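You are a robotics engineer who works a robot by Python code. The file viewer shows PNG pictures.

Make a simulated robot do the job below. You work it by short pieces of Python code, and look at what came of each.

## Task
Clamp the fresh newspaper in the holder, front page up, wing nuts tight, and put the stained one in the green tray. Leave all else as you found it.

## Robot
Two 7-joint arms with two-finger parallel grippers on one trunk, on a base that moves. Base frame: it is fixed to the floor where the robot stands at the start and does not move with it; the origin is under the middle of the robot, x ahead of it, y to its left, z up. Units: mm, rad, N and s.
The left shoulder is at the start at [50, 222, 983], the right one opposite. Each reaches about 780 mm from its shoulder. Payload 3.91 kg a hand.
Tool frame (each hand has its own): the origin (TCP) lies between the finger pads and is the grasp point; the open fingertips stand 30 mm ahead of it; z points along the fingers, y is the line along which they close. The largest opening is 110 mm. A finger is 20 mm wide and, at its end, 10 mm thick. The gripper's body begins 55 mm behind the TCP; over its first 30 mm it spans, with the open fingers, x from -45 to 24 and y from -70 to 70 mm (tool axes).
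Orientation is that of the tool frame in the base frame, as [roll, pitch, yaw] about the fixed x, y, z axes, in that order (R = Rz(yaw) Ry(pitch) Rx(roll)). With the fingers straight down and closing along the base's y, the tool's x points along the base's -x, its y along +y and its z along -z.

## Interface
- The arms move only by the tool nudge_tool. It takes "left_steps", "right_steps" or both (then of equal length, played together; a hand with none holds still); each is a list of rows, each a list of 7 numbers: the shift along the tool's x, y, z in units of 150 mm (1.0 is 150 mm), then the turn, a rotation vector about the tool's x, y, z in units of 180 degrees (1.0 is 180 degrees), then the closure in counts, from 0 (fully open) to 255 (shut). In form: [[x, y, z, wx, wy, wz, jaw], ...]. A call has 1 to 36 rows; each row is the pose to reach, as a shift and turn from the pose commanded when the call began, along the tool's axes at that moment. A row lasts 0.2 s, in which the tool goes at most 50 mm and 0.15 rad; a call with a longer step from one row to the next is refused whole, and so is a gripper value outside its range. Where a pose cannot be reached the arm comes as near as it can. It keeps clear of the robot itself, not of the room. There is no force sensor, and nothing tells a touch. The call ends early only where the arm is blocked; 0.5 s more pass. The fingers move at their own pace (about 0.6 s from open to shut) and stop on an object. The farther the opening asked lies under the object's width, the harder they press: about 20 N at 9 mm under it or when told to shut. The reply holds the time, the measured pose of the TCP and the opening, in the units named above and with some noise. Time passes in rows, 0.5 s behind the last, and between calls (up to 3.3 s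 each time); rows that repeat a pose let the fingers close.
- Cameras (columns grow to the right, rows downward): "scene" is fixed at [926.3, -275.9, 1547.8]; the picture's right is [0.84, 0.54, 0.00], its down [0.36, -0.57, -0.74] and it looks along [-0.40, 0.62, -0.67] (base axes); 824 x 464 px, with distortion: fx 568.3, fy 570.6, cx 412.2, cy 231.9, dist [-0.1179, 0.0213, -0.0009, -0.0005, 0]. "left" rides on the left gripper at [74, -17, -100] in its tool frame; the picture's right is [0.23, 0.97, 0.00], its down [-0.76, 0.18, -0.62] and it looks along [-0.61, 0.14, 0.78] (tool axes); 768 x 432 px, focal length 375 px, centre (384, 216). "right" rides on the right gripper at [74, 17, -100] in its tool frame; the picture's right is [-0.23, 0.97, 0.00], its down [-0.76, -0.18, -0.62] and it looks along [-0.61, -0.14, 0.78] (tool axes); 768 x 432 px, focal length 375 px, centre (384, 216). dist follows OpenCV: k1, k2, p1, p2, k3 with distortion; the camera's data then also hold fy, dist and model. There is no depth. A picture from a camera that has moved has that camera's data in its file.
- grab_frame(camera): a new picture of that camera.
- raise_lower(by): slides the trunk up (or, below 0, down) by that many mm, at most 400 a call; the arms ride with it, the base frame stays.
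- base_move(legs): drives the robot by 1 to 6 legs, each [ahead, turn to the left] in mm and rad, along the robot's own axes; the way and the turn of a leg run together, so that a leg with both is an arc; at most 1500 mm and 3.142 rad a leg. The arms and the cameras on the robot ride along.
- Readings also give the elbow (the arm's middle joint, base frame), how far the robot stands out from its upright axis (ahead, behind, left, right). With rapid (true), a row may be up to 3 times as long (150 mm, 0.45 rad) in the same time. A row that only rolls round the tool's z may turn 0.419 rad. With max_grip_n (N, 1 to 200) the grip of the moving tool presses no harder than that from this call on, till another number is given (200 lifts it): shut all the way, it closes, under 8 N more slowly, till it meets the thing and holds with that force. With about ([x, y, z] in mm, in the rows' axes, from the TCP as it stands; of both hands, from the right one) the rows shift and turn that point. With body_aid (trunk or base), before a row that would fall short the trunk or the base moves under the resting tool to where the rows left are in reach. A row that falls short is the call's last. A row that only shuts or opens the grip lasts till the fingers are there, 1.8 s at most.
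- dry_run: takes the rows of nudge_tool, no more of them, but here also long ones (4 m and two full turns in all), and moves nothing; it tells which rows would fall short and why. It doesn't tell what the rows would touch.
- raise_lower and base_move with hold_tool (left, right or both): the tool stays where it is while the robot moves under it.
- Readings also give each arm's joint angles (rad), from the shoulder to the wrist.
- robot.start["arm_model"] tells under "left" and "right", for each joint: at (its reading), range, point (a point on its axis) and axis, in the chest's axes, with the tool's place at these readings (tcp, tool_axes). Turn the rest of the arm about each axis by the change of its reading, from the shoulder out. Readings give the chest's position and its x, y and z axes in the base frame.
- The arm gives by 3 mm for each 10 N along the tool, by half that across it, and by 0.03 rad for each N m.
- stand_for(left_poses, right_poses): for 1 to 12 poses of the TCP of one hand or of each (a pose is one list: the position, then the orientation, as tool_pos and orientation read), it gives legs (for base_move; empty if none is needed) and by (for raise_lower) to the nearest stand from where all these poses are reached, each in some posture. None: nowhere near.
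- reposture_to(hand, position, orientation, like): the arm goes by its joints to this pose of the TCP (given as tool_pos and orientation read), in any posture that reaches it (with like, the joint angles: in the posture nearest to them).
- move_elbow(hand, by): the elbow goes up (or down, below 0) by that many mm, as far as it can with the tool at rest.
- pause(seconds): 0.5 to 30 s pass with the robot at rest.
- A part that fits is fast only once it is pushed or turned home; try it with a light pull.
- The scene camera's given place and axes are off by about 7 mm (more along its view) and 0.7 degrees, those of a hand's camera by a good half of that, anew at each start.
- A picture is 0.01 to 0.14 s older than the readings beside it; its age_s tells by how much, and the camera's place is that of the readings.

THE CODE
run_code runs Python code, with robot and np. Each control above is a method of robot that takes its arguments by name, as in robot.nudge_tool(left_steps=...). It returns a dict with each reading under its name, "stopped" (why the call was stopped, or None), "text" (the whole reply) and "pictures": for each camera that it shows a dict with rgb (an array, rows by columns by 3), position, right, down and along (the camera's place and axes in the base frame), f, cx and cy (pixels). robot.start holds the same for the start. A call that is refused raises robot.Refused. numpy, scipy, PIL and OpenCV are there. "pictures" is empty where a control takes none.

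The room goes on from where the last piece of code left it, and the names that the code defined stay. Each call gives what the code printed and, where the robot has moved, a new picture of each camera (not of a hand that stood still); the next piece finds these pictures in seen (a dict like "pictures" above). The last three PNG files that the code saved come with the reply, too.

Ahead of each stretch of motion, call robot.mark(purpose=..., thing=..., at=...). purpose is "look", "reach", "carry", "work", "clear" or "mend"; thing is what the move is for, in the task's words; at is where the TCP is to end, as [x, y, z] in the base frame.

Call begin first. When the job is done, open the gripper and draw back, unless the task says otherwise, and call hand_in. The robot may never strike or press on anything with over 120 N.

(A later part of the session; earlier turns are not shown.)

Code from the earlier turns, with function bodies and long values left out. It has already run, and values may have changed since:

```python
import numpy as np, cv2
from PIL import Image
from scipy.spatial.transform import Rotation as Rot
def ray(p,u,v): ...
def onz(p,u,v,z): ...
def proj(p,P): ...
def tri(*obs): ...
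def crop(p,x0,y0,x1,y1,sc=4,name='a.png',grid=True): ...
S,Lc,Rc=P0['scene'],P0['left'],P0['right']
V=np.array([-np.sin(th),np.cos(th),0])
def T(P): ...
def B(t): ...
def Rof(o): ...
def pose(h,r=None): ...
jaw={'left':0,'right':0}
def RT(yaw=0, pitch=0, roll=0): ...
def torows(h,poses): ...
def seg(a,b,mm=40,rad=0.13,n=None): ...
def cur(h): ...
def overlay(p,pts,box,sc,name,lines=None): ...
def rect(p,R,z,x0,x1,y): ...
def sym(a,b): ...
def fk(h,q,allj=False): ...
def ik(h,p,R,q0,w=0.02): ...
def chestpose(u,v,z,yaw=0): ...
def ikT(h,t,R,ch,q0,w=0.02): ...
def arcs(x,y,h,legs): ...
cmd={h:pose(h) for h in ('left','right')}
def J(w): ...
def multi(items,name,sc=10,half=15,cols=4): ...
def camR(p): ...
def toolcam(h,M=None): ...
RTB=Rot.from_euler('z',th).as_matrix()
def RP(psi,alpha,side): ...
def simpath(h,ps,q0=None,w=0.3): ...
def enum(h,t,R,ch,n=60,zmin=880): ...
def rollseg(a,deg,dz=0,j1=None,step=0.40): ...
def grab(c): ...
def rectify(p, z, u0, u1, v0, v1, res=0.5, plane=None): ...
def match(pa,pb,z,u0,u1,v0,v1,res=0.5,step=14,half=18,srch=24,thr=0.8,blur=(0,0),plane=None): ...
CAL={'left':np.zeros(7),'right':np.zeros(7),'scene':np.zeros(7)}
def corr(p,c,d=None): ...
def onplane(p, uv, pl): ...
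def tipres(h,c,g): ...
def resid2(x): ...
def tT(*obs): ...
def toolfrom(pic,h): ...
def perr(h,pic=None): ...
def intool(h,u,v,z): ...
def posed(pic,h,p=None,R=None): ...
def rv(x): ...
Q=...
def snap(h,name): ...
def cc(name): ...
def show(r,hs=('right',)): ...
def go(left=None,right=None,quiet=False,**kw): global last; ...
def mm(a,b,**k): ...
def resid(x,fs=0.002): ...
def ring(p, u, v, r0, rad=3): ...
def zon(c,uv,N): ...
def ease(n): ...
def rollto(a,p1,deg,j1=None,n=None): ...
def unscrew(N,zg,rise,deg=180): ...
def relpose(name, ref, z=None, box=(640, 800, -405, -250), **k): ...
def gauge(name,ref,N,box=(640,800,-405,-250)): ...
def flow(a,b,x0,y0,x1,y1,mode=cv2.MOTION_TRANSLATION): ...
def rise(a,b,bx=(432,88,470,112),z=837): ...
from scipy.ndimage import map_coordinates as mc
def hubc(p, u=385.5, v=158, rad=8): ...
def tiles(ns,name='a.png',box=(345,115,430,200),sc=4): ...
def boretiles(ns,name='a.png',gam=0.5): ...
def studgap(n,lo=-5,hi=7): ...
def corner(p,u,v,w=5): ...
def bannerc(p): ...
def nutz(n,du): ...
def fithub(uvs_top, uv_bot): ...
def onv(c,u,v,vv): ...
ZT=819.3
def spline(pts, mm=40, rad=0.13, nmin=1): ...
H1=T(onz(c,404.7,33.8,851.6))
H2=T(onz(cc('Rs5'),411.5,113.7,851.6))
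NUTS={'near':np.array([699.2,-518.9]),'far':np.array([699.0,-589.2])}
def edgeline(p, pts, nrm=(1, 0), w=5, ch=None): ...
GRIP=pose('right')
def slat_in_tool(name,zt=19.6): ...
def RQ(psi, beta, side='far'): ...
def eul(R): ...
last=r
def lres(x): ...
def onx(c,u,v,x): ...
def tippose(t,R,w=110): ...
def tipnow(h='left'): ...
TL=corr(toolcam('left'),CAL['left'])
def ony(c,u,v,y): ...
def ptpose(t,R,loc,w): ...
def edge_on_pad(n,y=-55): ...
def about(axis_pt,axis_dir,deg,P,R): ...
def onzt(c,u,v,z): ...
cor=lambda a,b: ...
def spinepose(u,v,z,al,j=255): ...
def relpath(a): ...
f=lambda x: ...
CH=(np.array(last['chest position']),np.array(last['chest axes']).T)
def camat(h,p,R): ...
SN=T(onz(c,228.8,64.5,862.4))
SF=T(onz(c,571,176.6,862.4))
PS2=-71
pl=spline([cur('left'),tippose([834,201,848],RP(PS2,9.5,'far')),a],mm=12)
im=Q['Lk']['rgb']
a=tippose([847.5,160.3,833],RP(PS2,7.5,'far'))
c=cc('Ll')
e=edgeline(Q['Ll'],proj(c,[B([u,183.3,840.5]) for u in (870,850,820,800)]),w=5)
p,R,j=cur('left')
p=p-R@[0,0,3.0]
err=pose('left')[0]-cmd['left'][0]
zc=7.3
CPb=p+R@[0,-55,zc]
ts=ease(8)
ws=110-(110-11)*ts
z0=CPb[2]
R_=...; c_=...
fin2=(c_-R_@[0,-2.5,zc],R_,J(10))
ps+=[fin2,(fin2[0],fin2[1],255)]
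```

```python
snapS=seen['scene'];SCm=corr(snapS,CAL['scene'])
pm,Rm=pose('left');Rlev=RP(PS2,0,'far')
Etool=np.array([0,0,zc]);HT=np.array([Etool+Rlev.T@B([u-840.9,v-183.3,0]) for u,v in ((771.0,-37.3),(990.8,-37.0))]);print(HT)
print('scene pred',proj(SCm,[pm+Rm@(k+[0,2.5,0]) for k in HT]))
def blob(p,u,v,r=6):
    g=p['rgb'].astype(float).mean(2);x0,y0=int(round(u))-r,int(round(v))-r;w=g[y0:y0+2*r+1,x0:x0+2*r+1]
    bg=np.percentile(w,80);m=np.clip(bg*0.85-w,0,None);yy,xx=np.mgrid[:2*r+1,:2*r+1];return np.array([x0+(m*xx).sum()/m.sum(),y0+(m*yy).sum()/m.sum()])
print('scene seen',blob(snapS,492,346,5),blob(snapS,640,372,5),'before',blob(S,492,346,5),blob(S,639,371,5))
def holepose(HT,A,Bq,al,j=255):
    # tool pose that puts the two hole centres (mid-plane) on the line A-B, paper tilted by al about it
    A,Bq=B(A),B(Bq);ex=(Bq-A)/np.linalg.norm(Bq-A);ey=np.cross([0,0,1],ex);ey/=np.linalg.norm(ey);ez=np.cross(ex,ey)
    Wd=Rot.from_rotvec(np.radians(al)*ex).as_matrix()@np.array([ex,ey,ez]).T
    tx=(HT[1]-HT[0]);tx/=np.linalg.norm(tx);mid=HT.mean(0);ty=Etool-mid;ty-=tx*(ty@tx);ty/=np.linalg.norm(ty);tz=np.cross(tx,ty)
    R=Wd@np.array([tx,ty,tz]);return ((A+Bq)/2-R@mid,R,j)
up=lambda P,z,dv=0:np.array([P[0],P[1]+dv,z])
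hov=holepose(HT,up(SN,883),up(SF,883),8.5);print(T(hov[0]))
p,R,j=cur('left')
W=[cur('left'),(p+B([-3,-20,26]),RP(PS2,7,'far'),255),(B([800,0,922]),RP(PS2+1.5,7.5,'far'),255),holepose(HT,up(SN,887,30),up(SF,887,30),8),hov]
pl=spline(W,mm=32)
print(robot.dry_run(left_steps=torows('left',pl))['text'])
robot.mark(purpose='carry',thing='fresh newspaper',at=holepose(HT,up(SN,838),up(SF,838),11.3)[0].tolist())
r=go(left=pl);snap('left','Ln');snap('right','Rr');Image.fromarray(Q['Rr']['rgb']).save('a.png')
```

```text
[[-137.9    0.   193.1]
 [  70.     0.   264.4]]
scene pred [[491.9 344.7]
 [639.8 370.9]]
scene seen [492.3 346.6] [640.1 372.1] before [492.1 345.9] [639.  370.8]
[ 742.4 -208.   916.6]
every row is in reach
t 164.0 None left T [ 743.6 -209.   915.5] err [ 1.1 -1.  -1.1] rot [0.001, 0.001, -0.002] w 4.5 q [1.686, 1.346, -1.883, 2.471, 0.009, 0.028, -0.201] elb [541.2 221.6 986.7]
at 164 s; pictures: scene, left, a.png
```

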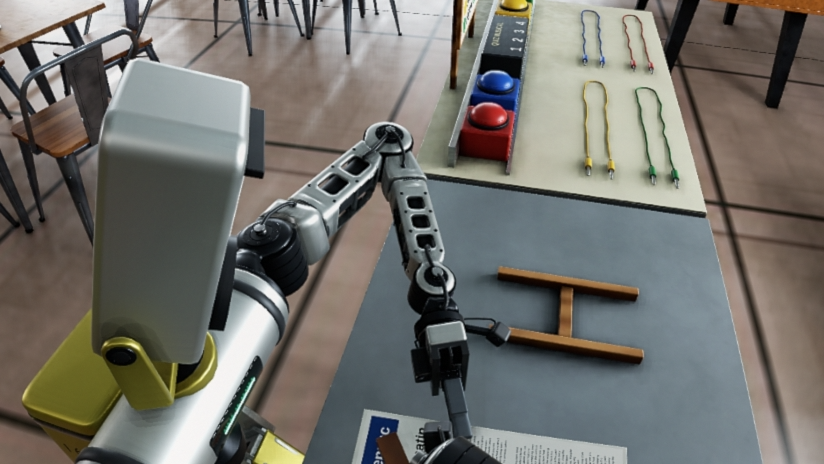

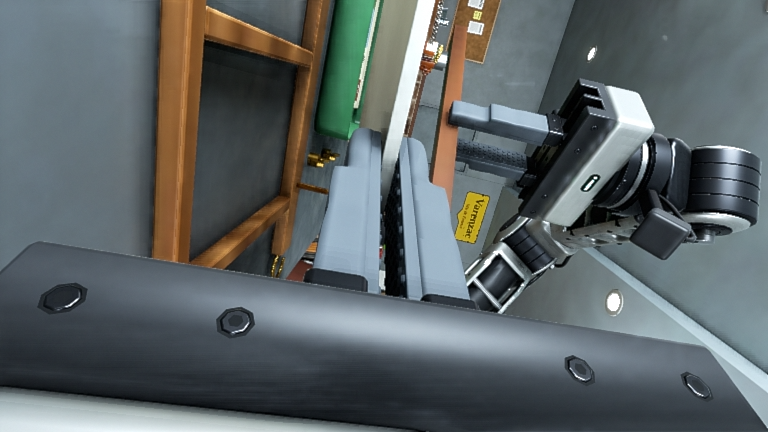

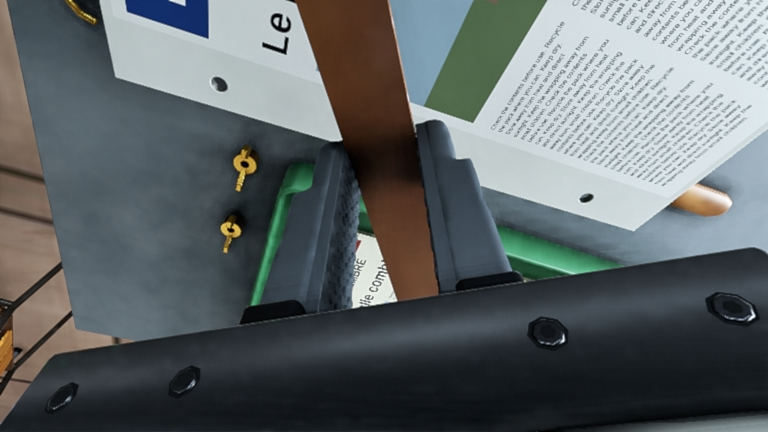

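```python
print('static flow',flow(Q['Rq'],Q['Rr'],215,135,268,260),flow(Q['Rq'],Q['Rr'],700,185,745,225))
multi([(Q['Rr'],218,85),(Q['Rr'],586,198)],'a.png',sc=14,half=18,cols=2)
CQ=cc('Rq')
# paper frame = table frame as the fresh paper lay at the start (top face z=845)
def paperT(pL,RL):
    # maps start coordinates of the paper to the base frame, for the left tool at pL,RL (no droop)
    return lambda X:pL+(np.atleast_2d(X)-[840.9,183.3,842.5])@RTB.T@Rlev@RL.T+RL@Etool
res=0.5;us=np.arange(715,1050,res);vs=np.arange(-58,120,res);VV,UU=np.meshgrid(vs,us);X=np.c_[UU.ravel(),VV.ravel(),np.full(UU.size,845.)]
def warp(c,Pw):
    q=proj(c,Pw).astype(np.float32).reshape(*UU.shape,2);return cv2.remap(c['rgb'],q[...,0],q[...,1],cv2.INTER_CUBIC)
REFI=warp(cc('L2'),X@RTB.T)
cr=dict(CQ);cr['rgb']=Q['Rr']['rgb'];F=paperT(*pose('left'))
Wi=warp(cr,F(X));Image.fromarray(np.hstack([REFI,Wi,(REFI//2+Wi//2)])).save('b.png')
```

```text
static flow [-0.44, -0.88, 0.97] [0.26, -0.25, 1.0]
at 164 s; pictures: a.png, b.png
```

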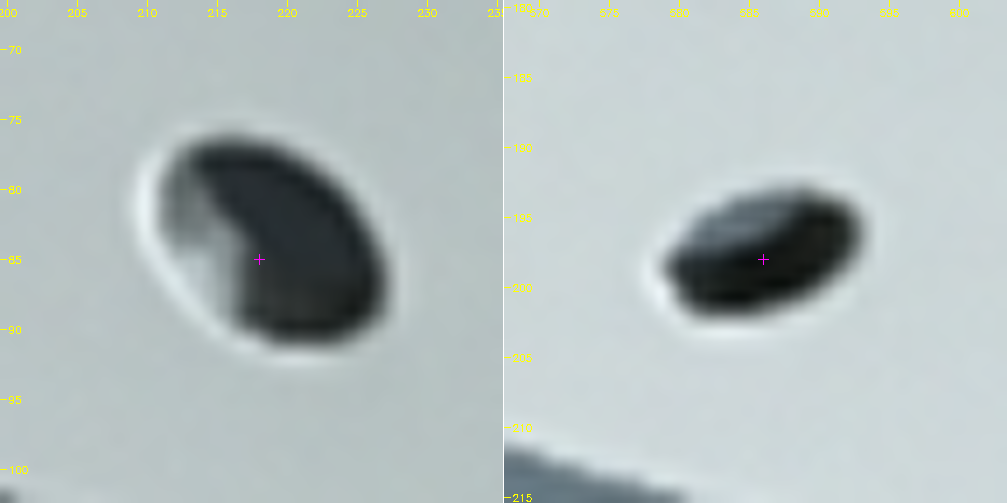

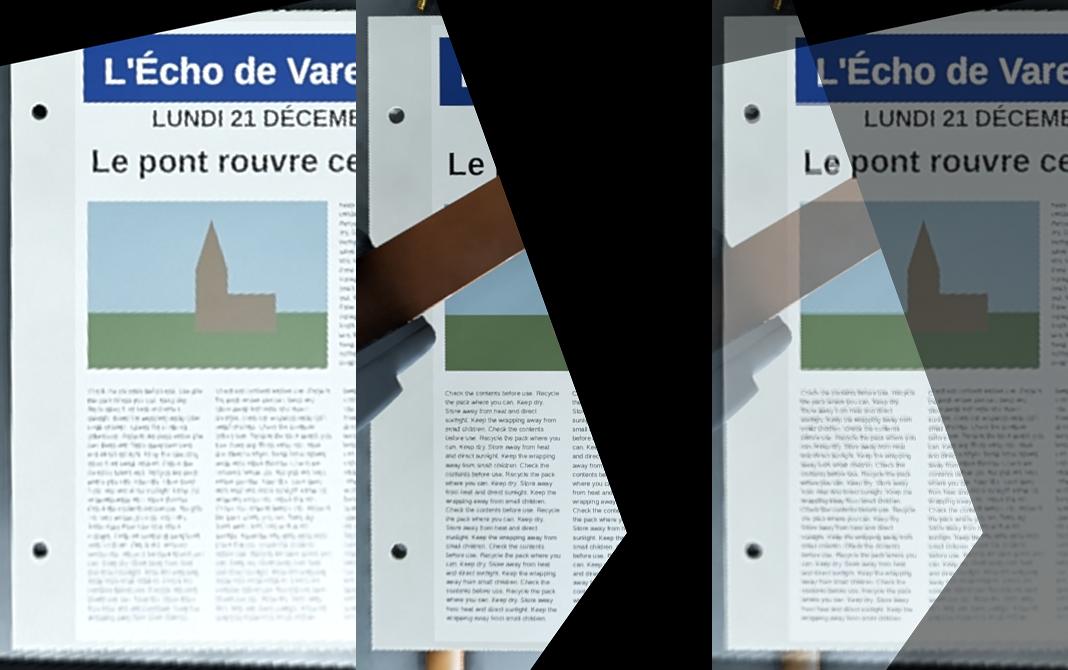

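```python
def spine_y(n,rows=(10,35,60,85,110),w=7):
    # height (tool y) of the spine edge's underside along the spine, from the left camera
    d=HT[1]-HT[0];d/=np.linalg.norm(d);nn=np.cross(d,[0,1,0]);nn*=np.sign(nn@HT[0]);o_=HT[0]+15*nn
    out=[]
    for s_ in np.arange(90,200,12):
        q=proj(TL,[o_+s_*d+[0,-5,0]])[0]
        if not 4<q[1]<120: continue
        e=edgeline(Q[n],[q],w=w,ch=0)[0];o,dd=ray(TL,*e);P=o+dd*((o_-o)@nn)/(dd@nn);out.append([(P-o_)@d,P[1],*e])
    return np.array(out)
sy=spine_y('Ln');print(sy)
crop(Q['Ln'],330,0,430,140,7,'a.png')
hN,hF=np.array([218.6,83.7])+[.4,.8],np.array([585.9,197.6])+[-.1,.3]
p,R=pose('left');print('nominal tops',[T(p+R@(k+[0,2.5,0])) for k in HT])
for z in (880,882,884,886):
    a,b=T(onz(CQ,*hN,z)),T(onz(CQ,*hF,z));print(z,a,b,round(np.linalg.norm(a-b),1),(a-SN)[:2],(b-SF)[:2])
```

```text
[[ 89.3  -8.4 359.8  96.3]
 [101.3  -8.3 362.6  82.5]
 [113.3  -8.1 365.6  68.3]
 [125.3  -8.  368.6  53.9]
 [137.4  -7.8 371.6  39. ]
 [149.4  -7.8 374.6  23.9]
 [161.3  -7.9 377.6   8.3]]
nominal tops [array([ 687.7, -437.6,  884.5]), array([ 907.2, -425.9,  884. ])]
880 [ 688.3 -440.5  880. ] [ 910.5 -427.5  880. ] 222.7 [ 1.3 -4.4] [ 5.3 -2.7]
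882 [ 688.8 -439.5  882. ] [ 908.8 -426.6  882. ] 220.3 [ 1.8 -3.4] [ 3.5 -1.9]
884 [ 689.4 -438.6  884. ] [ 907.  -425.8  884. ] 218.0 [ 2.4 -2.4] [ 1.7 -1. ]
886 [ 689.9 -437.6  886. ] [ 905.2 -424.9  886. ] 215.7 [ 2.9 -1.4] [-0.  -0.1]
at 164 s; pictures: a.png
```

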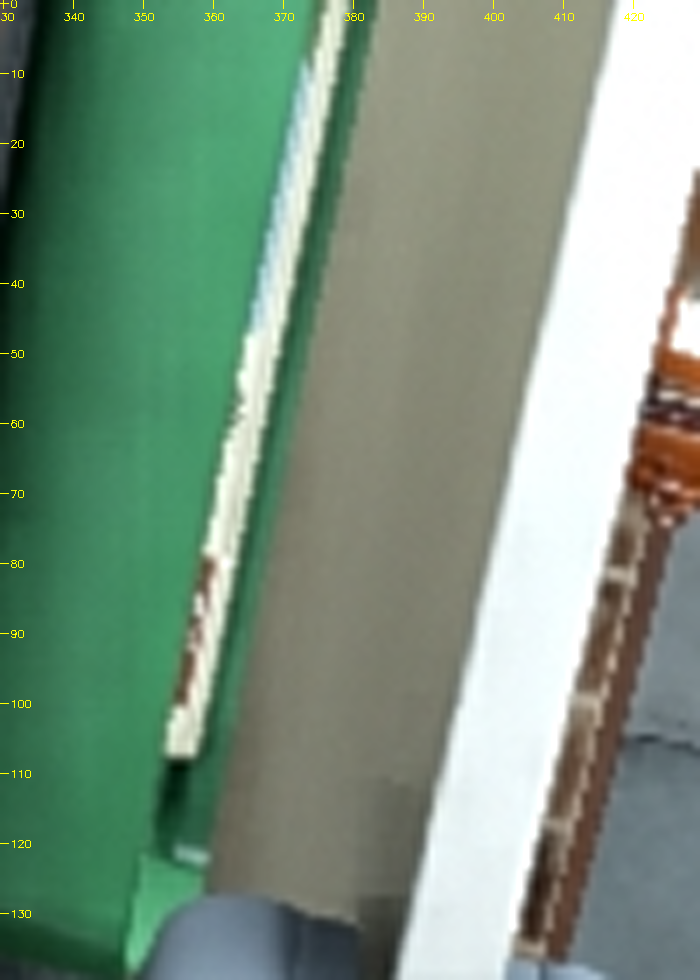

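```python
p,R=pose('left')
HM=np.array([R.T@(onz(CQ,*h,883.0)-p)-[0,2.5,0] for h in (hN,hF)]);print(HM)
Etool=np.array([0,0,zc])
tgt=holepose(HM,up(SN,868),up(SF,868),9.5)
err=p-cmd['left'][0];tgt=(tgt[0]-0.5*err,tgt[1],255);print(T(tgt[0]))
r=go(left=spline([cur('left'),tgt],mm=6));snap('left','Lo');snap('right','Rr2')
multi([(Q['Rr2'],226,69),(Q['Rr2'],575,182)],'a.png',sc=14,half=18,cols=2)
p,R=pose('left');print([T(p+R@(k+[0,2.5,0])) for k in HM],SN,SF)
print(proj(CQ,[B(up(SN,870)),B(up(SF,870))]),proj(CQ,[p+R@(k+[0,2.5,0]) for k in HM]),flow(Q['Rq'],Q['Rr2'],215,135,268,260))
crop(Q['Lo'],270,0,430,240,4,'b.png')
```

```text
[[-137.2   -1.2  195.2]
 [  70.5   -1.   265.1]]
[ 742.2 -206.8  906.3]
t 165.0 None left T [ 743.7 -206.1  905.3] err [ 1.5  0.7 -1. ] rot [-0.002, -0.005, -0.004] w 4.5 q [1.627, 1.346, -1.861, 2.457, -0.007, 0.044, -0.223] elb [543.4 221.2 983.5]
[array([ 686.4, -435.2,  871. ]), array([ 905.3, -424.9,  870.1])] [ 687.  -436.1  862.4] [ 905.3 -424.8  862.4]
[[224.1  69. ]
 [575.6 183. ]] [[222.5  67.4]
 [575.7 183.2]] [-0.43, -0.89, 0.98]
at 165 s; pictures: scene, left, a.png, b.png
```

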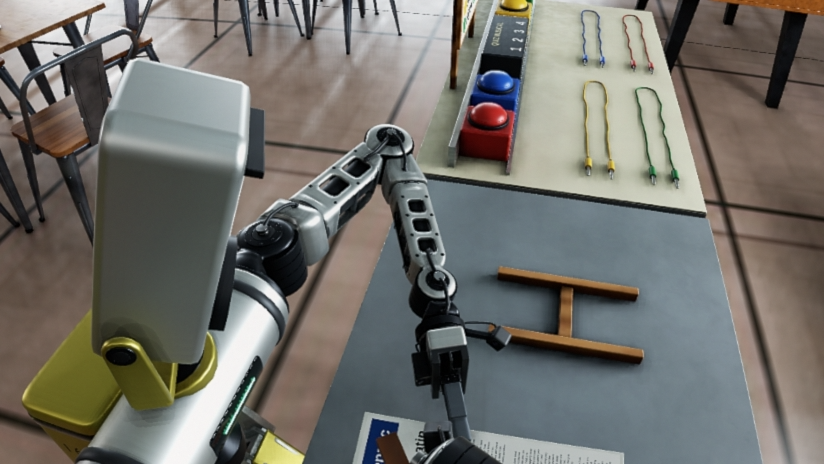

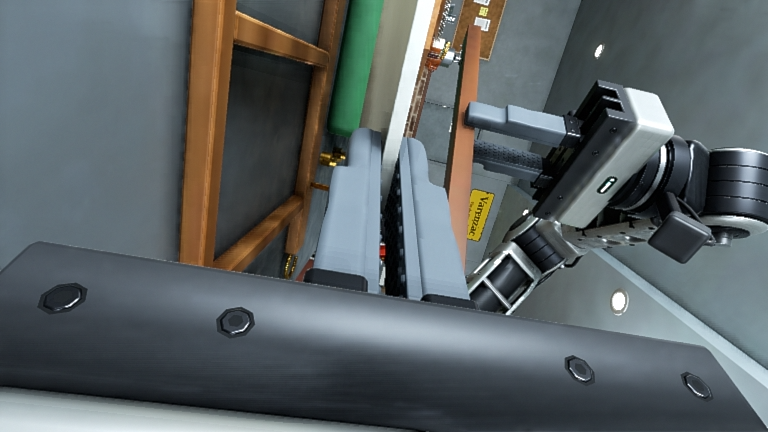

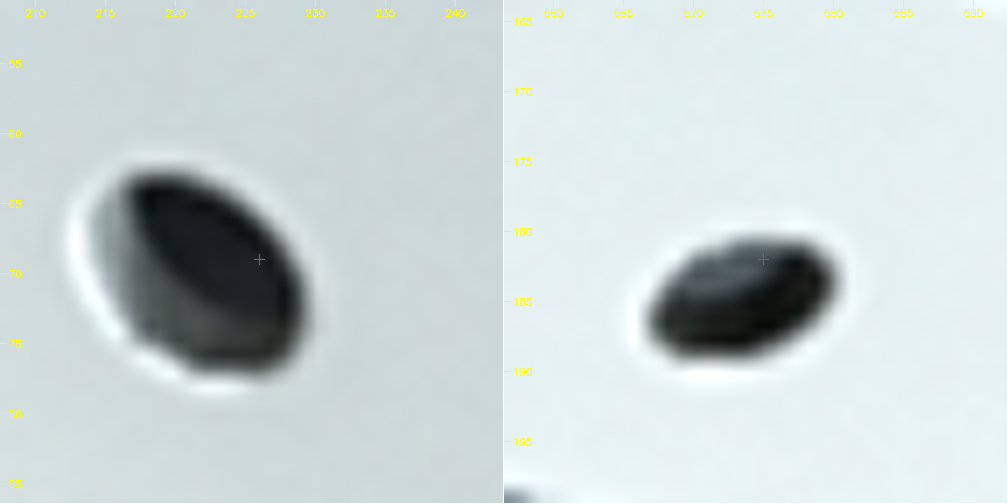

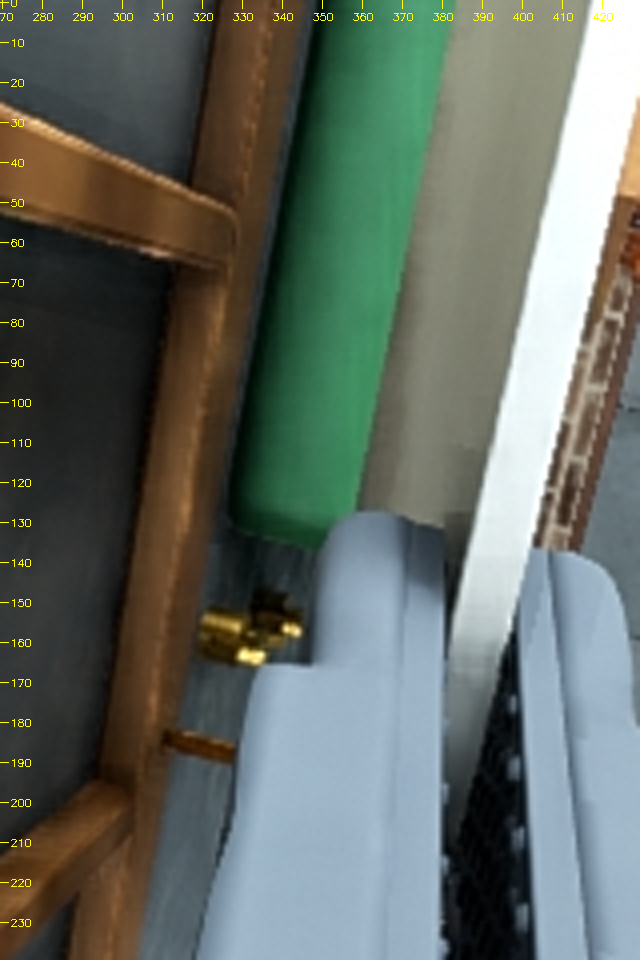

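```python
def ellipse_c(p,u,v,r=13):
    g=p['rgb'].astype(np.float32).mean(2);ts=np.arange(2,r,.1);pts=[]
    bg=np.median(g[int(v)-r-3:int(v)+r+4,int(u)-r-3:int(u)+r+4])
    for a in np.linspace(0,2*np.pi,36,endpoint=False):
        pr=mc(g,[v+ts*np.sin(a),u+ts*np.cos(a)],order=3);i=np.nonzero(pr<0.9*bg)[0]
        if len(i): pts.append((u+ts[i[-1]]*np.cos(a),v+ts[i[-1]]*np.sin(a)))
    e=cv2.fitEllipse(np.array(pts,np.float32));return np.array(e[0]),e[1]
for n,g in (('Rr',((218.6,83.7),(585.9,197.6))),('Rr2',((221.4,70.1),(573.5,184.7)))):
    print(n,[ellipse_c(Q[n],*q) for q in g])
print(flow(Q['Rq'],Q['Rr2'],700,185,745,225),flow(Q['Rq'],Q['Rr2'],500,225,600,272))
hN=ellipse_c(Q['Rr2'],221.4,70.1)[0]+[.4,.9];hF=ellipse_c(Q['Rr2'],573.5,184.7)[0]+[-.2,.3]
for z in (868,869,870,871,872):
    a,b=T(onz(CQ,*hN,z)),T(onz(CQ,*hF,z));print(z,round(np.linalg.norm(a-b),1),(a-SN)[:2],(b-SF)[:2])
print(spine_y('Lo',w=4))
g=grab('left');print(toolfrom(g,'left')[0]@RTB)
```

```text
Rr [(array([219.5,  83.8]), (12.497967720031738, 19.39190673828125)), (array([586.2, 197.6]), (9.267740249633789, 15.312030792236328))]
Rr2 [(array([222.1,  70.2]), (12.681188583374023, 18.225006103515625)), (array([573.6, 185. ]), (9.06845474243164, 14.742416381835938))]
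[0.17, -0.22, 1.0] [-0.1, -0.55, 0.99]
868 221.2 [-1.2 -2.3] [ 1.5 -2.7]
869 220.1 [-0.9 -1.8] [ 0.7 -2.3]
870 219.0 [-0.7 -1.4] [-0.1 -1.9]
871 217.9 [-0.4 -0.9] [-1.  -1.5]
872 216.8 [-0.1 -0.5] [-1.8 -1.1]
[[ 90.4  -3.2 365.7  96.3]
 [102.5  -3.  368.7  82.5]
 [114.4  -3.5 371.   68.3]
 [126.3  -3.9 373.4  53.9]
 [138.1  -4.7 375.4  39. ]
 [150.3  -3.8 379.4  23.9]
 [162.2  -4.4 381.8   8.3]]
[ 743.9 -207.4  903.1]
at 165 s; pictures: none, as the robot has not moved
```

```python
p,R,j=cur('left');p1=p+B([0.5,1.1,0])
ps=[(p1+[0,0,-dz],R,j) for dz in (0.5,3,6,9,12)]
r=go(left=ps);snap('left','Lp');snap('right','Rr3')
multi([(Q['Rr3'],229,62),(Q['Rr3'],568,174)],'a.png',sc=14,half=18,cols=2)
print(flow(Q['Rq'],Q['Rr3'],700,185,745,225))
```

```text
t 166.5 None left T [ 743.  -204.7  893.9] err [ 0.3  1.  -0.4] rot [-0.001, -0.003, 0.002] w 4.5 q [1.497, 1.351, -1.775, 2.45, -0.01, 0.047, -0.274] elb [537.  218.8 971.9]
[-0.08, -0.16, 1.0]
at 166 s; pictures: scene, left, a.png
```

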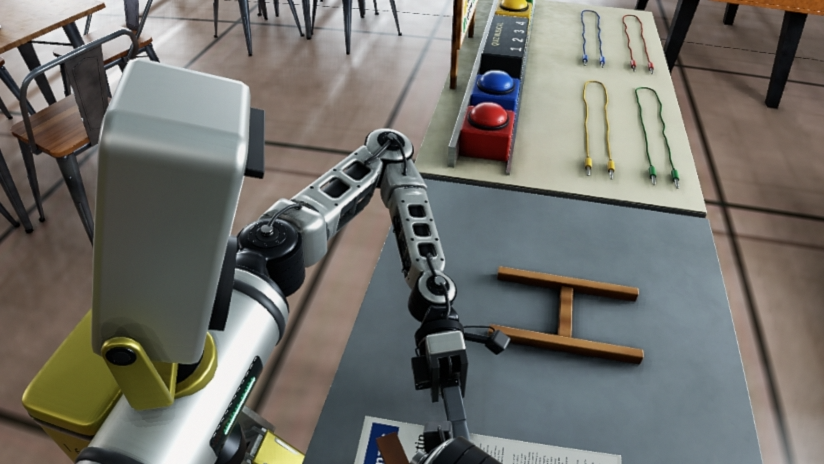

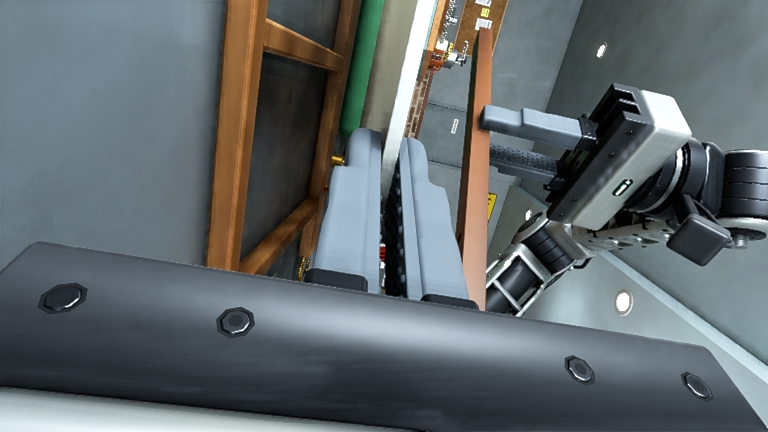

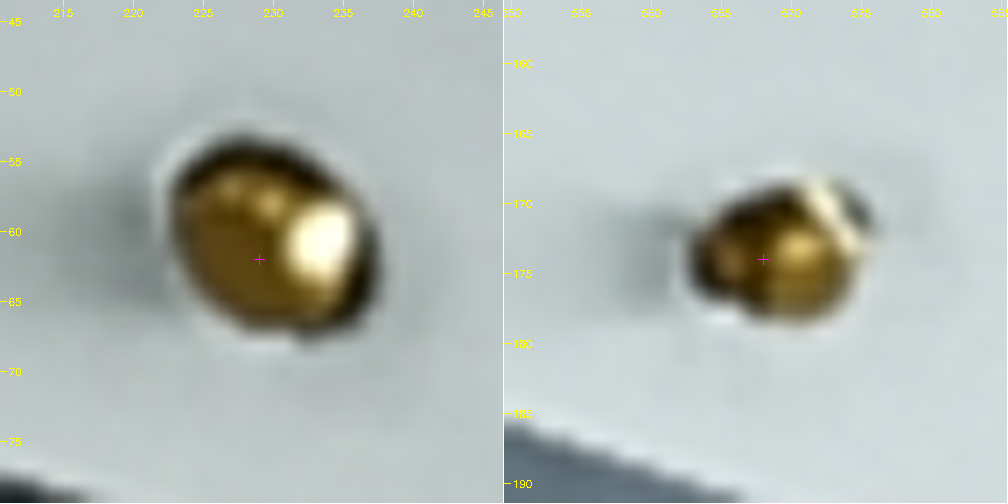

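```python
p,R,j=cur('left');pm,Rm=pose('left')
axH=B(SF-SN);axH/=np.linalg.norm(axH);nH=np.cross([0,0,1],axH)
HLp=p+R@HM.mean(0);print('hole line cmd',T(HLp))
zt=837.3;ps=[]
for t in ease(5):
    p_,R_=about(HLp,axH,1.8*t,p,R);ps.append((p_+[0,0,(zt-HLp[2])*t],R_,255))
print(T(ps[-1][0]))
r=go(left=ps);snap('right','Rr4')
p,R,j=cur('left');E=p+R@[0,-2.3,zc];pv=E-232.6*nH*np.cos(np.radians(11.6));pv[2]=831.8
aE=np.degrees(np.arcsin((E[2]-831.8)/232.6));aF=np.degrees(np.arcsin((834.0-831.8)/232.6));print(T(E),aE)
ps=[];ts=ease(9)
for t,tj in zip(ts,np.r_[0.03,ts[:-1]]):
    E_,_=about(pv,axH,(aF-aE)*t,E,R);w=4.6+(106-4.6)*t;ps.append((E_-R@[0,-w/2,zc],R,J(8+(106-8)*tj)))
a=(ps[-1][0],R,J(106));ps.append(a)
ps+=[(a[0]+nH*d+np.array([0,0,dz]),R,J(106)) for d,dz in ((10,0),(22,0),(36,2))]
for q in ps: print(T(q[0]),round(110*(1-q[2]/255)))
print(robot.dry_run(left_steps=torows('left',ps))['text'])
multi([(Q['Rr4'],236,56),(Q['Rr4'],563,166)],'a.png',sc=12,half=22,cols=2)
```

```text
hole line cmd [ 796.1 -428.9  856.6]
[ 742.8 -207.   882.1]
t 167.8 None left T [ 743.9 -206.4  881.4] err [ 1.1  0.6 -0.7] rot [-0.001, -0.0, -0.002] w 4.5 q [1.532, 1.333, -1.838, 2.445, -0.031, 0.03, -0.274] elb [545.  215.8 975.2]
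[ 745.4 -213.2  878.5] 11.585554148125947
[ 742.8 -207.1  882.5] 11
[ 742.8 -207.3  883.2] 14
[ 742.8 -207.6  883.8] 26
[ 742.8 -208.1  884.5] 39
[ 742.9 -208.7  885.2] 51
[ 742.9 -209.5  885.8] 63
[ 743.  -210.4  886.4] 75
[ 743.  -211.4  887. ] 88
[ 743.1 -211.9  887.4] 100
[ 743.1 -211.9  887.4] 106
[ 742.6 -202.   887.4] 106
[ 741.9 -190.   887.4] 106
[ 741.2 -176.   889.4] 106
every row is in reach
at 168 s; pictures: scene, left, a.png
```

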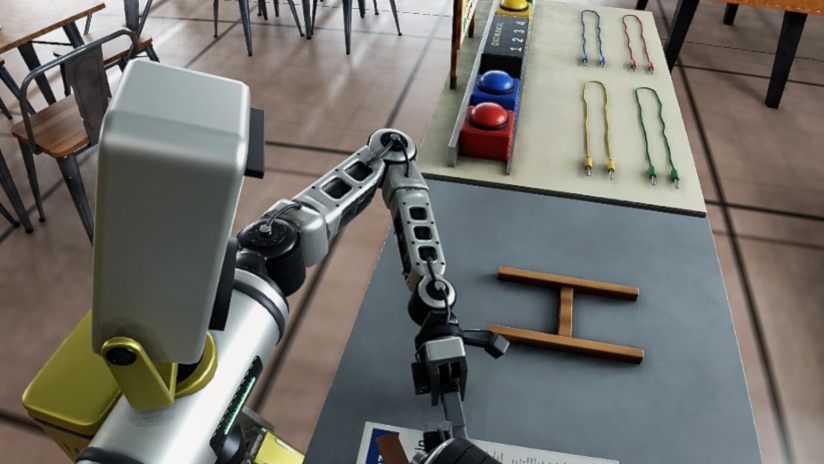

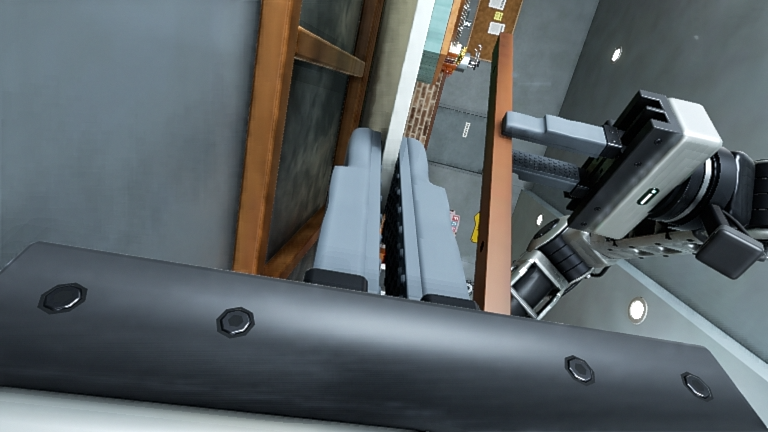

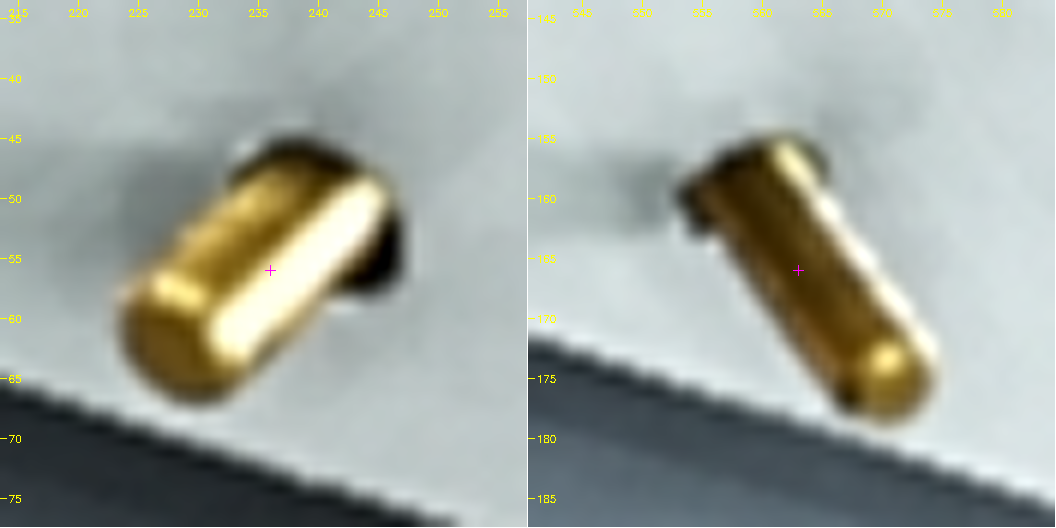

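```python
robot.mark(purpose='clear',thing='fresh newspaper',at=ps[-1][0].tolist())
r=go(left=ps);snap('left','Lq');snap('right','Rr5');print(tipnow())
multi([(Q['Rr5'],236,54),(Q['Rr5'],563,166)],'a.png',sc=12,half=22,cols=2);Image.fromarray(Q['Rr5']['rgb']).save('b.png')
```

```text
t 172.6 None left T [ 742.5 -175.   889.8] err [1.3 1.  0.4] rot [0.0, -0.001, -0.001] w 106.0 q [1.782, 1.452, -2.058, 2.433, -0.113, 0.168, -0.175] elb [509.6 229.3 983.2]
[ 752.6 -191.8  832.4]
at 173 s; pictures: scene, left, a.png, b.png
```

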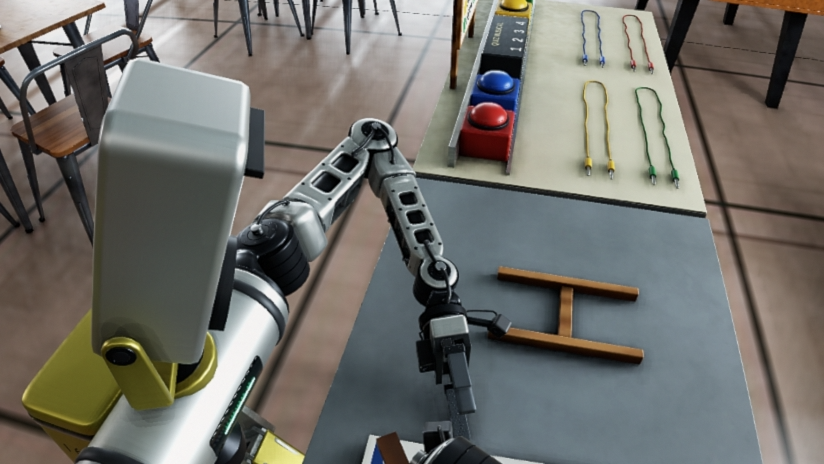

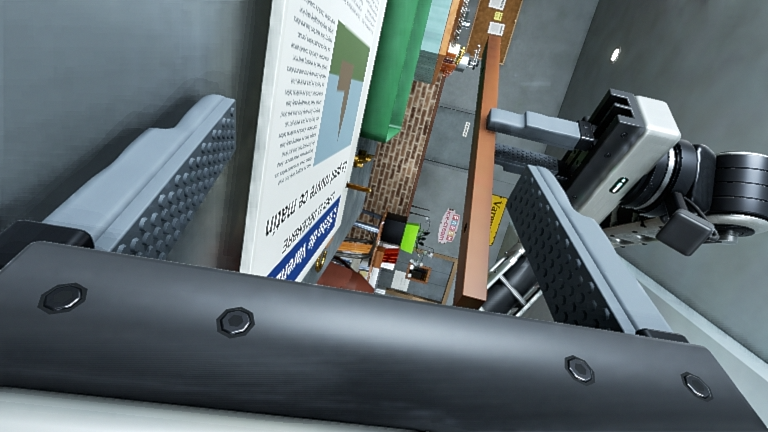

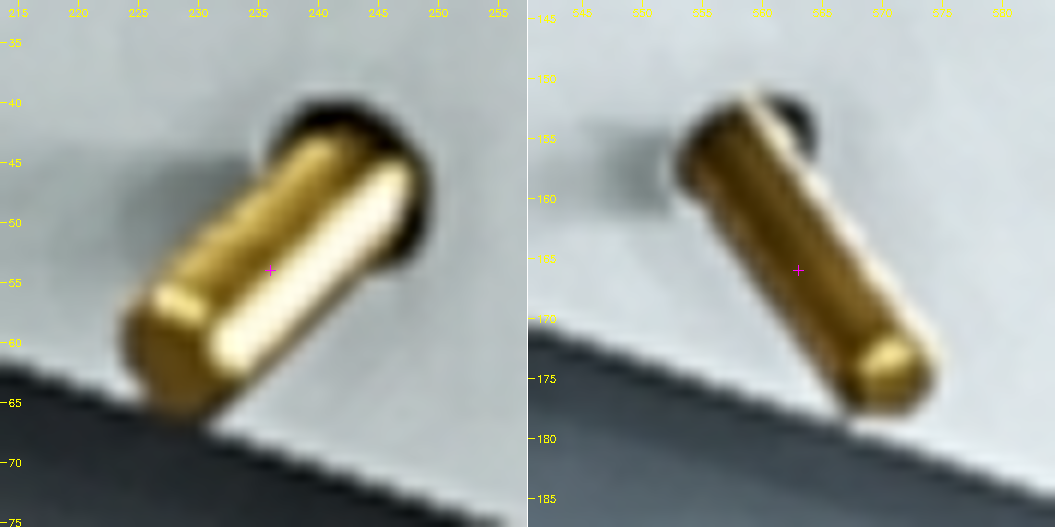

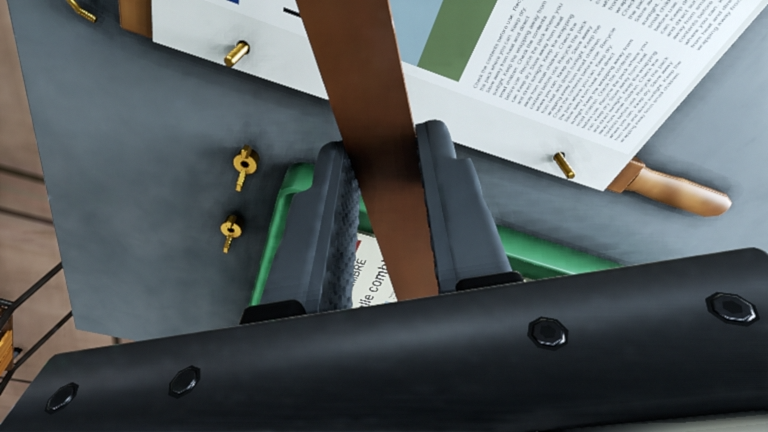

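```python
fl=flow(Q['Rq'],Q['Rr5'],215,135,268,260);print(fl,flow(Q['Rq'],Q['Rr5'],500,225,600,272))
SN=T(onz(CQ,227.8+.4,61.8+.9,862.4));SF=T(onz(CQ,570.2,175.5+.4,862.4));print(SN,SF,np.linalg.norm(SF-SN),np.degrees(np.arctan2(*(SF-SN)[[1,0]])))
pg,Rg_=GRIP;SH=np.array([Rg_.T@(B(H)-pg) for H in (H1,H2)]);print('slat holes in tool',SH,slat_in_tool('Rr5'))
maskL=np.zeros((432,768),np.uint8)
cv2.fillPoly(maskL,[np.array([(0,220),(30,218),(140,126),(205,92),(236,97),(236,150),(160,258),(560,322),(505,203),(528,165),(560,170),(700,340),(768,400),(768,432),(0,432)])],255)
distL=cv2.distanceTransform(np.pad(255-maskL,1),cv2.DIST_L2,3)[1:-1,1:-1]
pts=np.array([B(Sx+d) for Sx in (SN,SF) for d in ([0,0,20],[0,0,-25])]);out=[]
for psi in (-80,-75,-70,-65,-60,-55):
  for be in (25,30,35,40):
    for u in (750,770,790,810):
      for v in (-220,-190):
        for z in (960,990):
            q=proj(camat('left',B([u,v,z]),RQ(psi,be)),pts)
            if (q<0).any() or (q[:,0]>767).any() or (q[:,1]>431).any(): continue
            out.append((float(min(distL[int(y),int(x)] for x,y in q)),psi,be,u,v,z,q[[0,2]].round(0).tolist()))
out.sort(reverse=True)
for o_ in out[:12]:
    q,ep,er,el,wr=ikT('left',o_[3:6],RQ(o_[1],o_[2]),CH,last['left_joint angles']);print(o_,np.round(q,2).tolist(),round(ep,1))
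```

```text
[-0.38, -0.83, 0.99] [-0.04, -0.39, 0.99]
[ 686.6 -435.3  862.4] [ 904.4 -424.5  862.4] 218.08207187316293 2.82563105445659
Rr5 -12 [-0.006, -11.4312] [0.04, -0.01, -0.07, 0.03, 0.05, -0.05]
Rr5 12 [0.0134, 11.3429] [-0.33, -0.03, 0.52, 0.01, -0.03, -0.14]
slat holes in tool [[ 110.5    0.3   21.2]
 [-109.4   -0.    20.4]] [ 0. -0.]
(36.290008544921875, -55, 35, 750, -190, 960, [[369.0, 253.0], [483.0, 56.0]]) [2.17, 1.22, -1.81, 2.47, 1.57, -0.72, -1.1] 0.1
(36.290008544921875, -60, 40, 770, -190, 960, [[388.0, 257.0], [508.0, 58.0]]) [2.79, 0.92, -2.55, 2.33, -0.92, 0.4, 1.46] 0.1
(35.33500671386719, -55, 40, 750, -190, 990, [[363.0, 241.0], [482.0, 53.0]]) [2.16, 1.15, -1.64, 2.38, 1.76, -0.9, -1.16] 0.1
(34.3800048828125, -55, 40, 750, -190, 960, [[384.0, 258.0], [509.0, 65.0]]) [2.16, 1.17, -1.75, 2.43, 1.65, -0.82, -1.12] 0.1
(34.3800048828125, -65, 40, 810, -190, 990, [[362.0, 254.0], [466.0, 61.0]]) [2.76, 0.81, -2.55, 2.09, -0.42, 0.5, 0.94] 0.0
(34.3800048828125, -65, 35, 810, -190, 990, [[346.0, 251.0], [441.0, 53.0]]) [2.74, 0.87, -2.55, 2.13, -0.4, 0.43, 0.88] 0.0
(33.42500305175781, -60, 35, 790, -190, 990, [[341.0, 253.0], [443.0, 57.0]]) [2.81, 0.91, -2.55, 2.25, -0.71, 0.38, 1.26] 0.1
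(33.42500305175781, -65, 40, 790, -190, 960, [[392.0, 255.0], [506.0, 52.0]]) [2.73, 0.88, -2.55, 2.21, -0.62, 0.43, 1.08] 0.0
(32.470001220703125, -60, 40, 790, -190, 990, [[357.0, 256.0], [468.0, 65.0]]) [2.83, 0.84, -2.55, 2.21, -0.66, 0.45, 1.25] 0.0
(32.470001220703125, -60, 30, 790, -190, 990, [[325.0, 250.0], [418.0, 50.0]]) [2.78, 0.98, -2.55, 2.28, -0.77, 0.3, 1.26] 0.1
(31.514999389648438, -55, 35, 770, -190, 990, [[337.0, 254.0], [445.0, 63.0]]) [2.88, 0.94, -2.55, 2.36, -1.05, 0.37, 1.69] 0.1
(31.388599395751953, -55, 30, 770, -190, 990, [[321.0, 252.0], [420.0, 55.0]]) [2.14, 1.22, -1.73, 2.4, 1.62, -0.68, -1.17] 0.1
at 173 s; pictures: none, as the robot has not moved
```

```python
multi([(Q['Rq'],245,163),(Q['Rq'],231,231)],'a.png',sc=12,half=20,cols=2)
print(proj(CQ,[B([*NUTS['near'],ZT+10]),B([*NUTS['far'],ZT+10])]),blob(Q['Rq'],245,164,3),blob(Q['Rq'],231,231,3))
for psi,be,t in ((-70,33,(815,-190,965)),(-72,30,(825,-190,965)),(-68,30,(810,-185,960))):
    q=proj(camat('left',B(t),RQ(psi,be)),pts);print(psi,be,t,q.round(0).tolist(),[round(float(distL[int(y),int(x)])) for x,y in q])
    pl=spline([cur('left'),(B([760,-165,930]),RQ(-69,18),J(108)),(B(t),RQ(psi,be),J(110))],mm=25,rad=0.08)
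    print(robot.dry_run(left_steps=torows('left',pl))['text'],len(pl))
```

```text
[[245.  163.5]
 [231.5 229.7]] [244.9 164.7] [230.8 230.6]
-70 33 (815, -190, 965) [[369.0, 247.0], [337.0, 226.0], [461.0, 40.0], [417.0, 22.0]] [43, 58, 38, 22]
every row is in reach 7
-72 30 (825, -190, 965) [[361.0, 244.0], [328.0, 225.0], [444.0, 36.0], [399.0, 19.0]] [44, 58, 35, 18]
every row is in reach 6
-68 30 (810, -185, 960) [[362.0, 249.0], [329.0, 229.0], [451.0, 43.0], [407.0, 26.0]] [39, 53, 42, 26]
every row is in reach 6
at 173 s; pictures: scene, a.png
```

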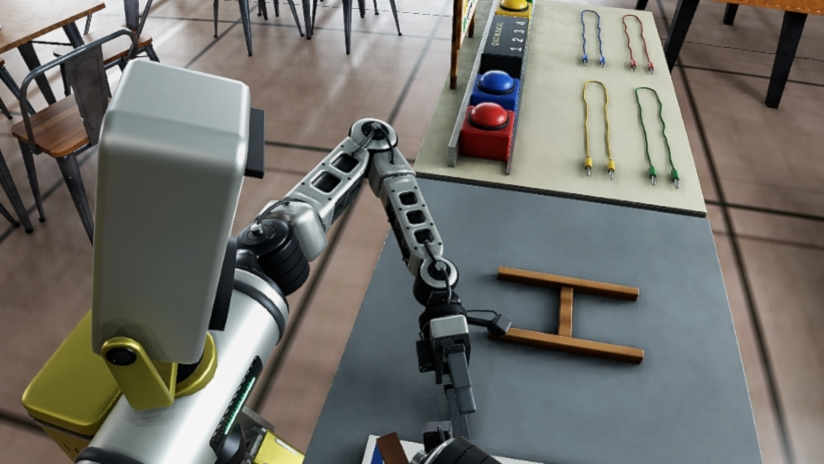

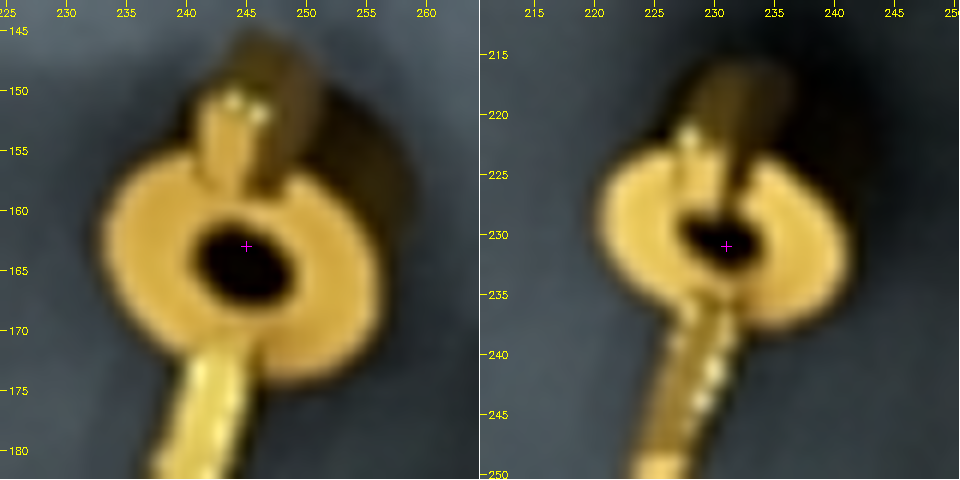

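```python
SN=np.array([686.2,-435.4,862.4]);SF=np.array([906.0,-424.6,862.4])
def slatpose(A,Bq,z,SHt=None):
    SHt=SH if SHt is None else SHt
    yaw=np.degrees(np.arctan2(Bq[1]-A[1],Bq[0]-A[0]))-np.degrees(np.arctan2(SHt[1,1]-SHt[0,1],SHt[0,0]-SHt[1,0]))
    R=RT(yaw,0);mid=SHt.mean(0)*[1,1,0];p=B((A+Bq)/2)-R@mid;p[2]=z;return (p,R,jaw['right'])
hv=slatpose(SN,SF,903);print(T(hv[0]))
pr=spline([cur('right'),(hv[0]+B([-3,2,28]),RT(-3,0),jaw['right']),hv],mm=14,rad=0.125)
pl=spline([cur('left'),(B([760,-165,930]),RQ(-69,18),J(108)),(B([815,-190,965]),RQ(-70,33),J(110))],mm=20,rad=0.06)
robot.mark(purpose='carry',thing='top slat of the holder',at=slatpose(SN,SF,872)[0].tolist())
r=go(left=pl,right=pr);snap('left','Lr');snap('right','Ru')
p,R=pose('right');HW=np.array([T(p+R@k) for k in SH]);print('holes',HW,'off',(HW-[SN,SF])[:,:2])
c=cc('Lr');qs=proj(c,[B(SN),B(SF)]);print(qs,proj(c,HW@RTB.T))
multi([(Q['Lr'],*qs[0]),(Q['Lr'],*qs[1])],'a.png',sc=9,half=36,cols=2)
```

```text
[ 796.7 -430.1  903. ]
t 175.3 None left T [ 815.9 -188.2  965.2] err [0.9 1.8 0.2] rot [0.0, 0.0, -0.001] w 109.0 q [2.295, 1.065, -2.112, 2.1, -0.81, 0.565, 1.063] elb [ 578.3  186.5 1080.1]
t 175.3 None right T [ 797.5 -428.8  901.9] err [ 0.9  1.3 -1.1] rot [-0.003, 0.004, 0.002] w 23.2 q [2.021, 0.654, -1.763, 1.841, -1.204, 1.564, -2.068] elb [ 656.6 -680.4 1087.9]
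holes [[ 687.  -433.8  881.1]
 [ 906.7 -423.5  881.1]] off [[0.8 1.6]
 [0.7 1.1]]
[[354.4 238. ]
 [441.5  31.7]] [[367.7 246.4]
 [460.1  37.8]]
at 175 s; pictures: scene, right, left, a.png
```

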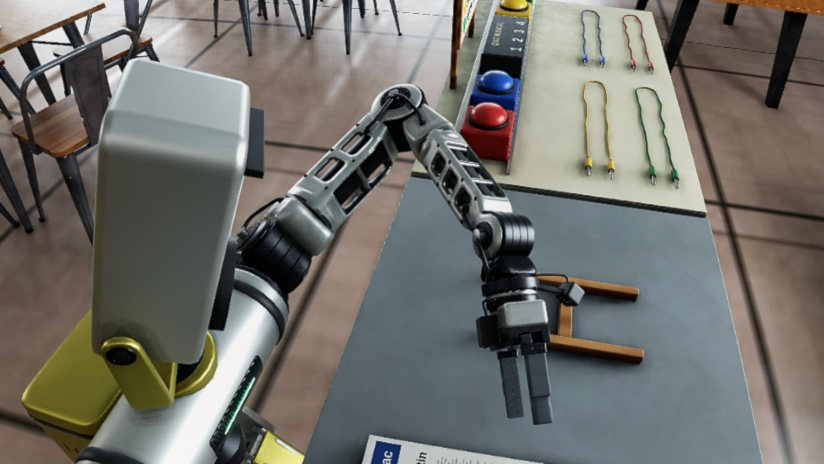

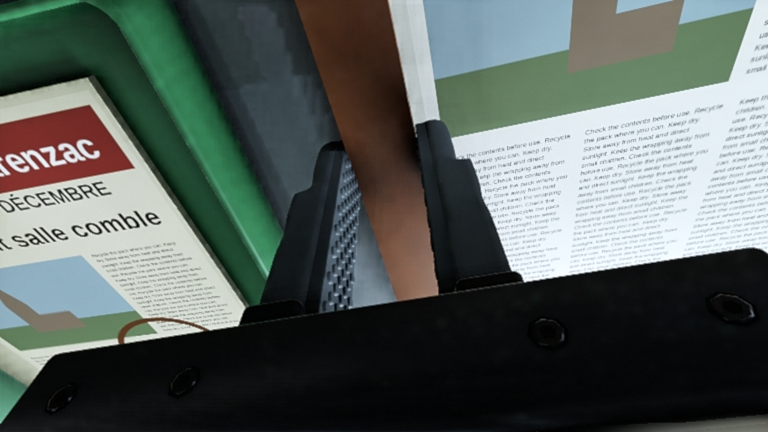

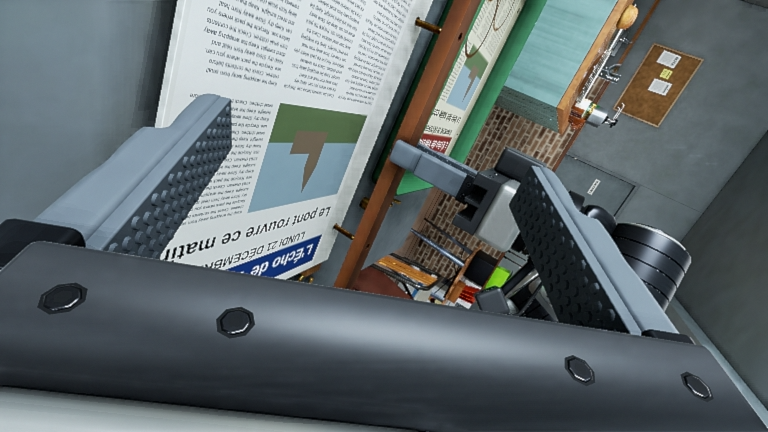

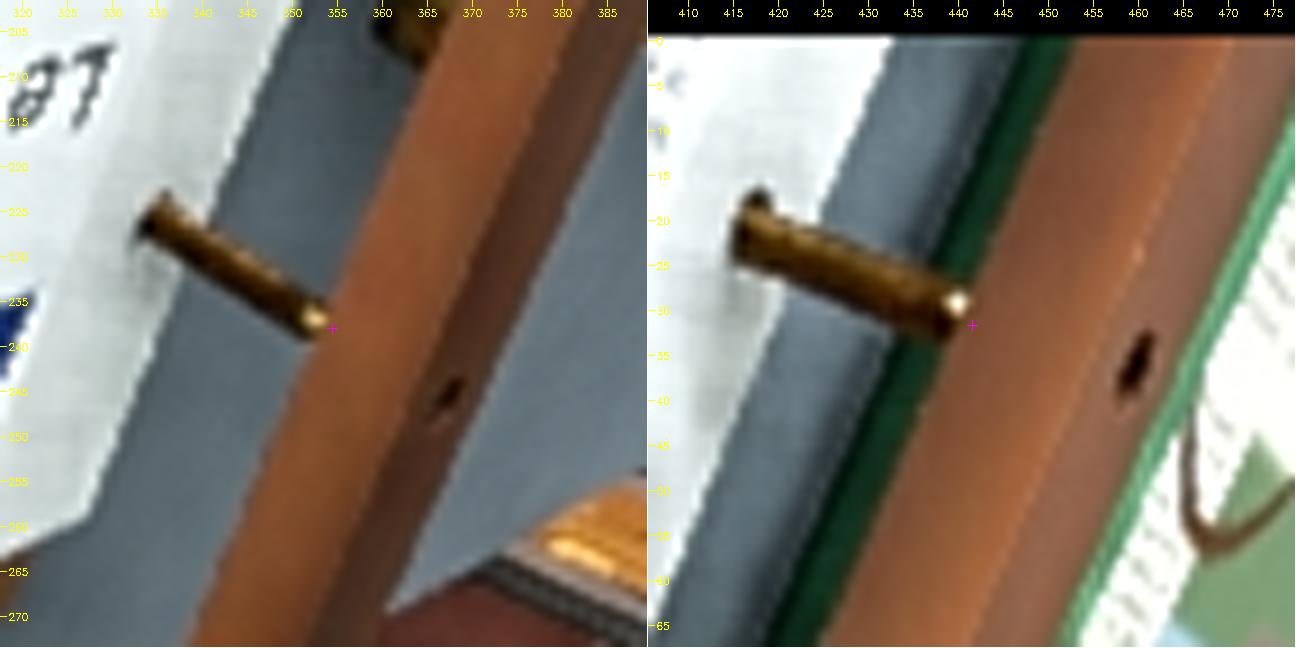

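```python
c=cc('Ru');e=edgeline(Q['Ru'],[np.array(q,float) for q in [(750,15),(742,40),(733,70)]],w=6)
axH=B(SF-SN);axH/=np.linalg.norm(axH);nH=np.cross([0,0,1],axH)
print('picture edge from stud line',[round(float((onz(c,*q,837.0)-B(SN))@nH),1) for q in e])
p,R,j=cur('right');p1=p+B([-0.7,-1.2,0])
r=go(right=[(p1+[0,0,-dz],R,j) for dz in (0.5,2.5,5,8,11)]);snap('left','Ls');snap('right','Rv')
p,R=pose('right');HW=np.array([T(p+R@k) for k in SH]);print('off',(HW-[SN,SF])[:,:2]);print(slat_in_tool('Rv'))
multi([(Q['Ls'],*qs[0]),(Q['Ls'],*qs[1])],'a.png',sc=9,half=36,cols=2);print(proj(cc('Lr'),HW@RTB.T))
```

```text
picture edge from stud line [143.7, 143.7, 143.6]
t 176.6 None right T [ 797.7 -431.6  891. ] err [ 1.7 -0.3 -1. ] rot [0.002, 0.001, 0.003] w 23.2 q [2.023, 0.663, -1.798, 1.859, -1.216, 1.531, -2.068] elb [ 654.9 -682.5 1087.2]
off [[ 1.1 -1.1]
 [ 0.9 -1.8]]
Rv -12 [-0.007, -11.5299] [-0.01, 0.01, -0.02, 0.06, 0.03, -0.08]
Rv 12 [0.0224, 11.0779] [-0.28, -0.01, 0.53, -0.31, -0.23, 0.3]
[ 0.  -0.2]
[[360.7 240.4]
 [450.5  34.4]]
at 177 s; pictures: scene, right, a.png
```

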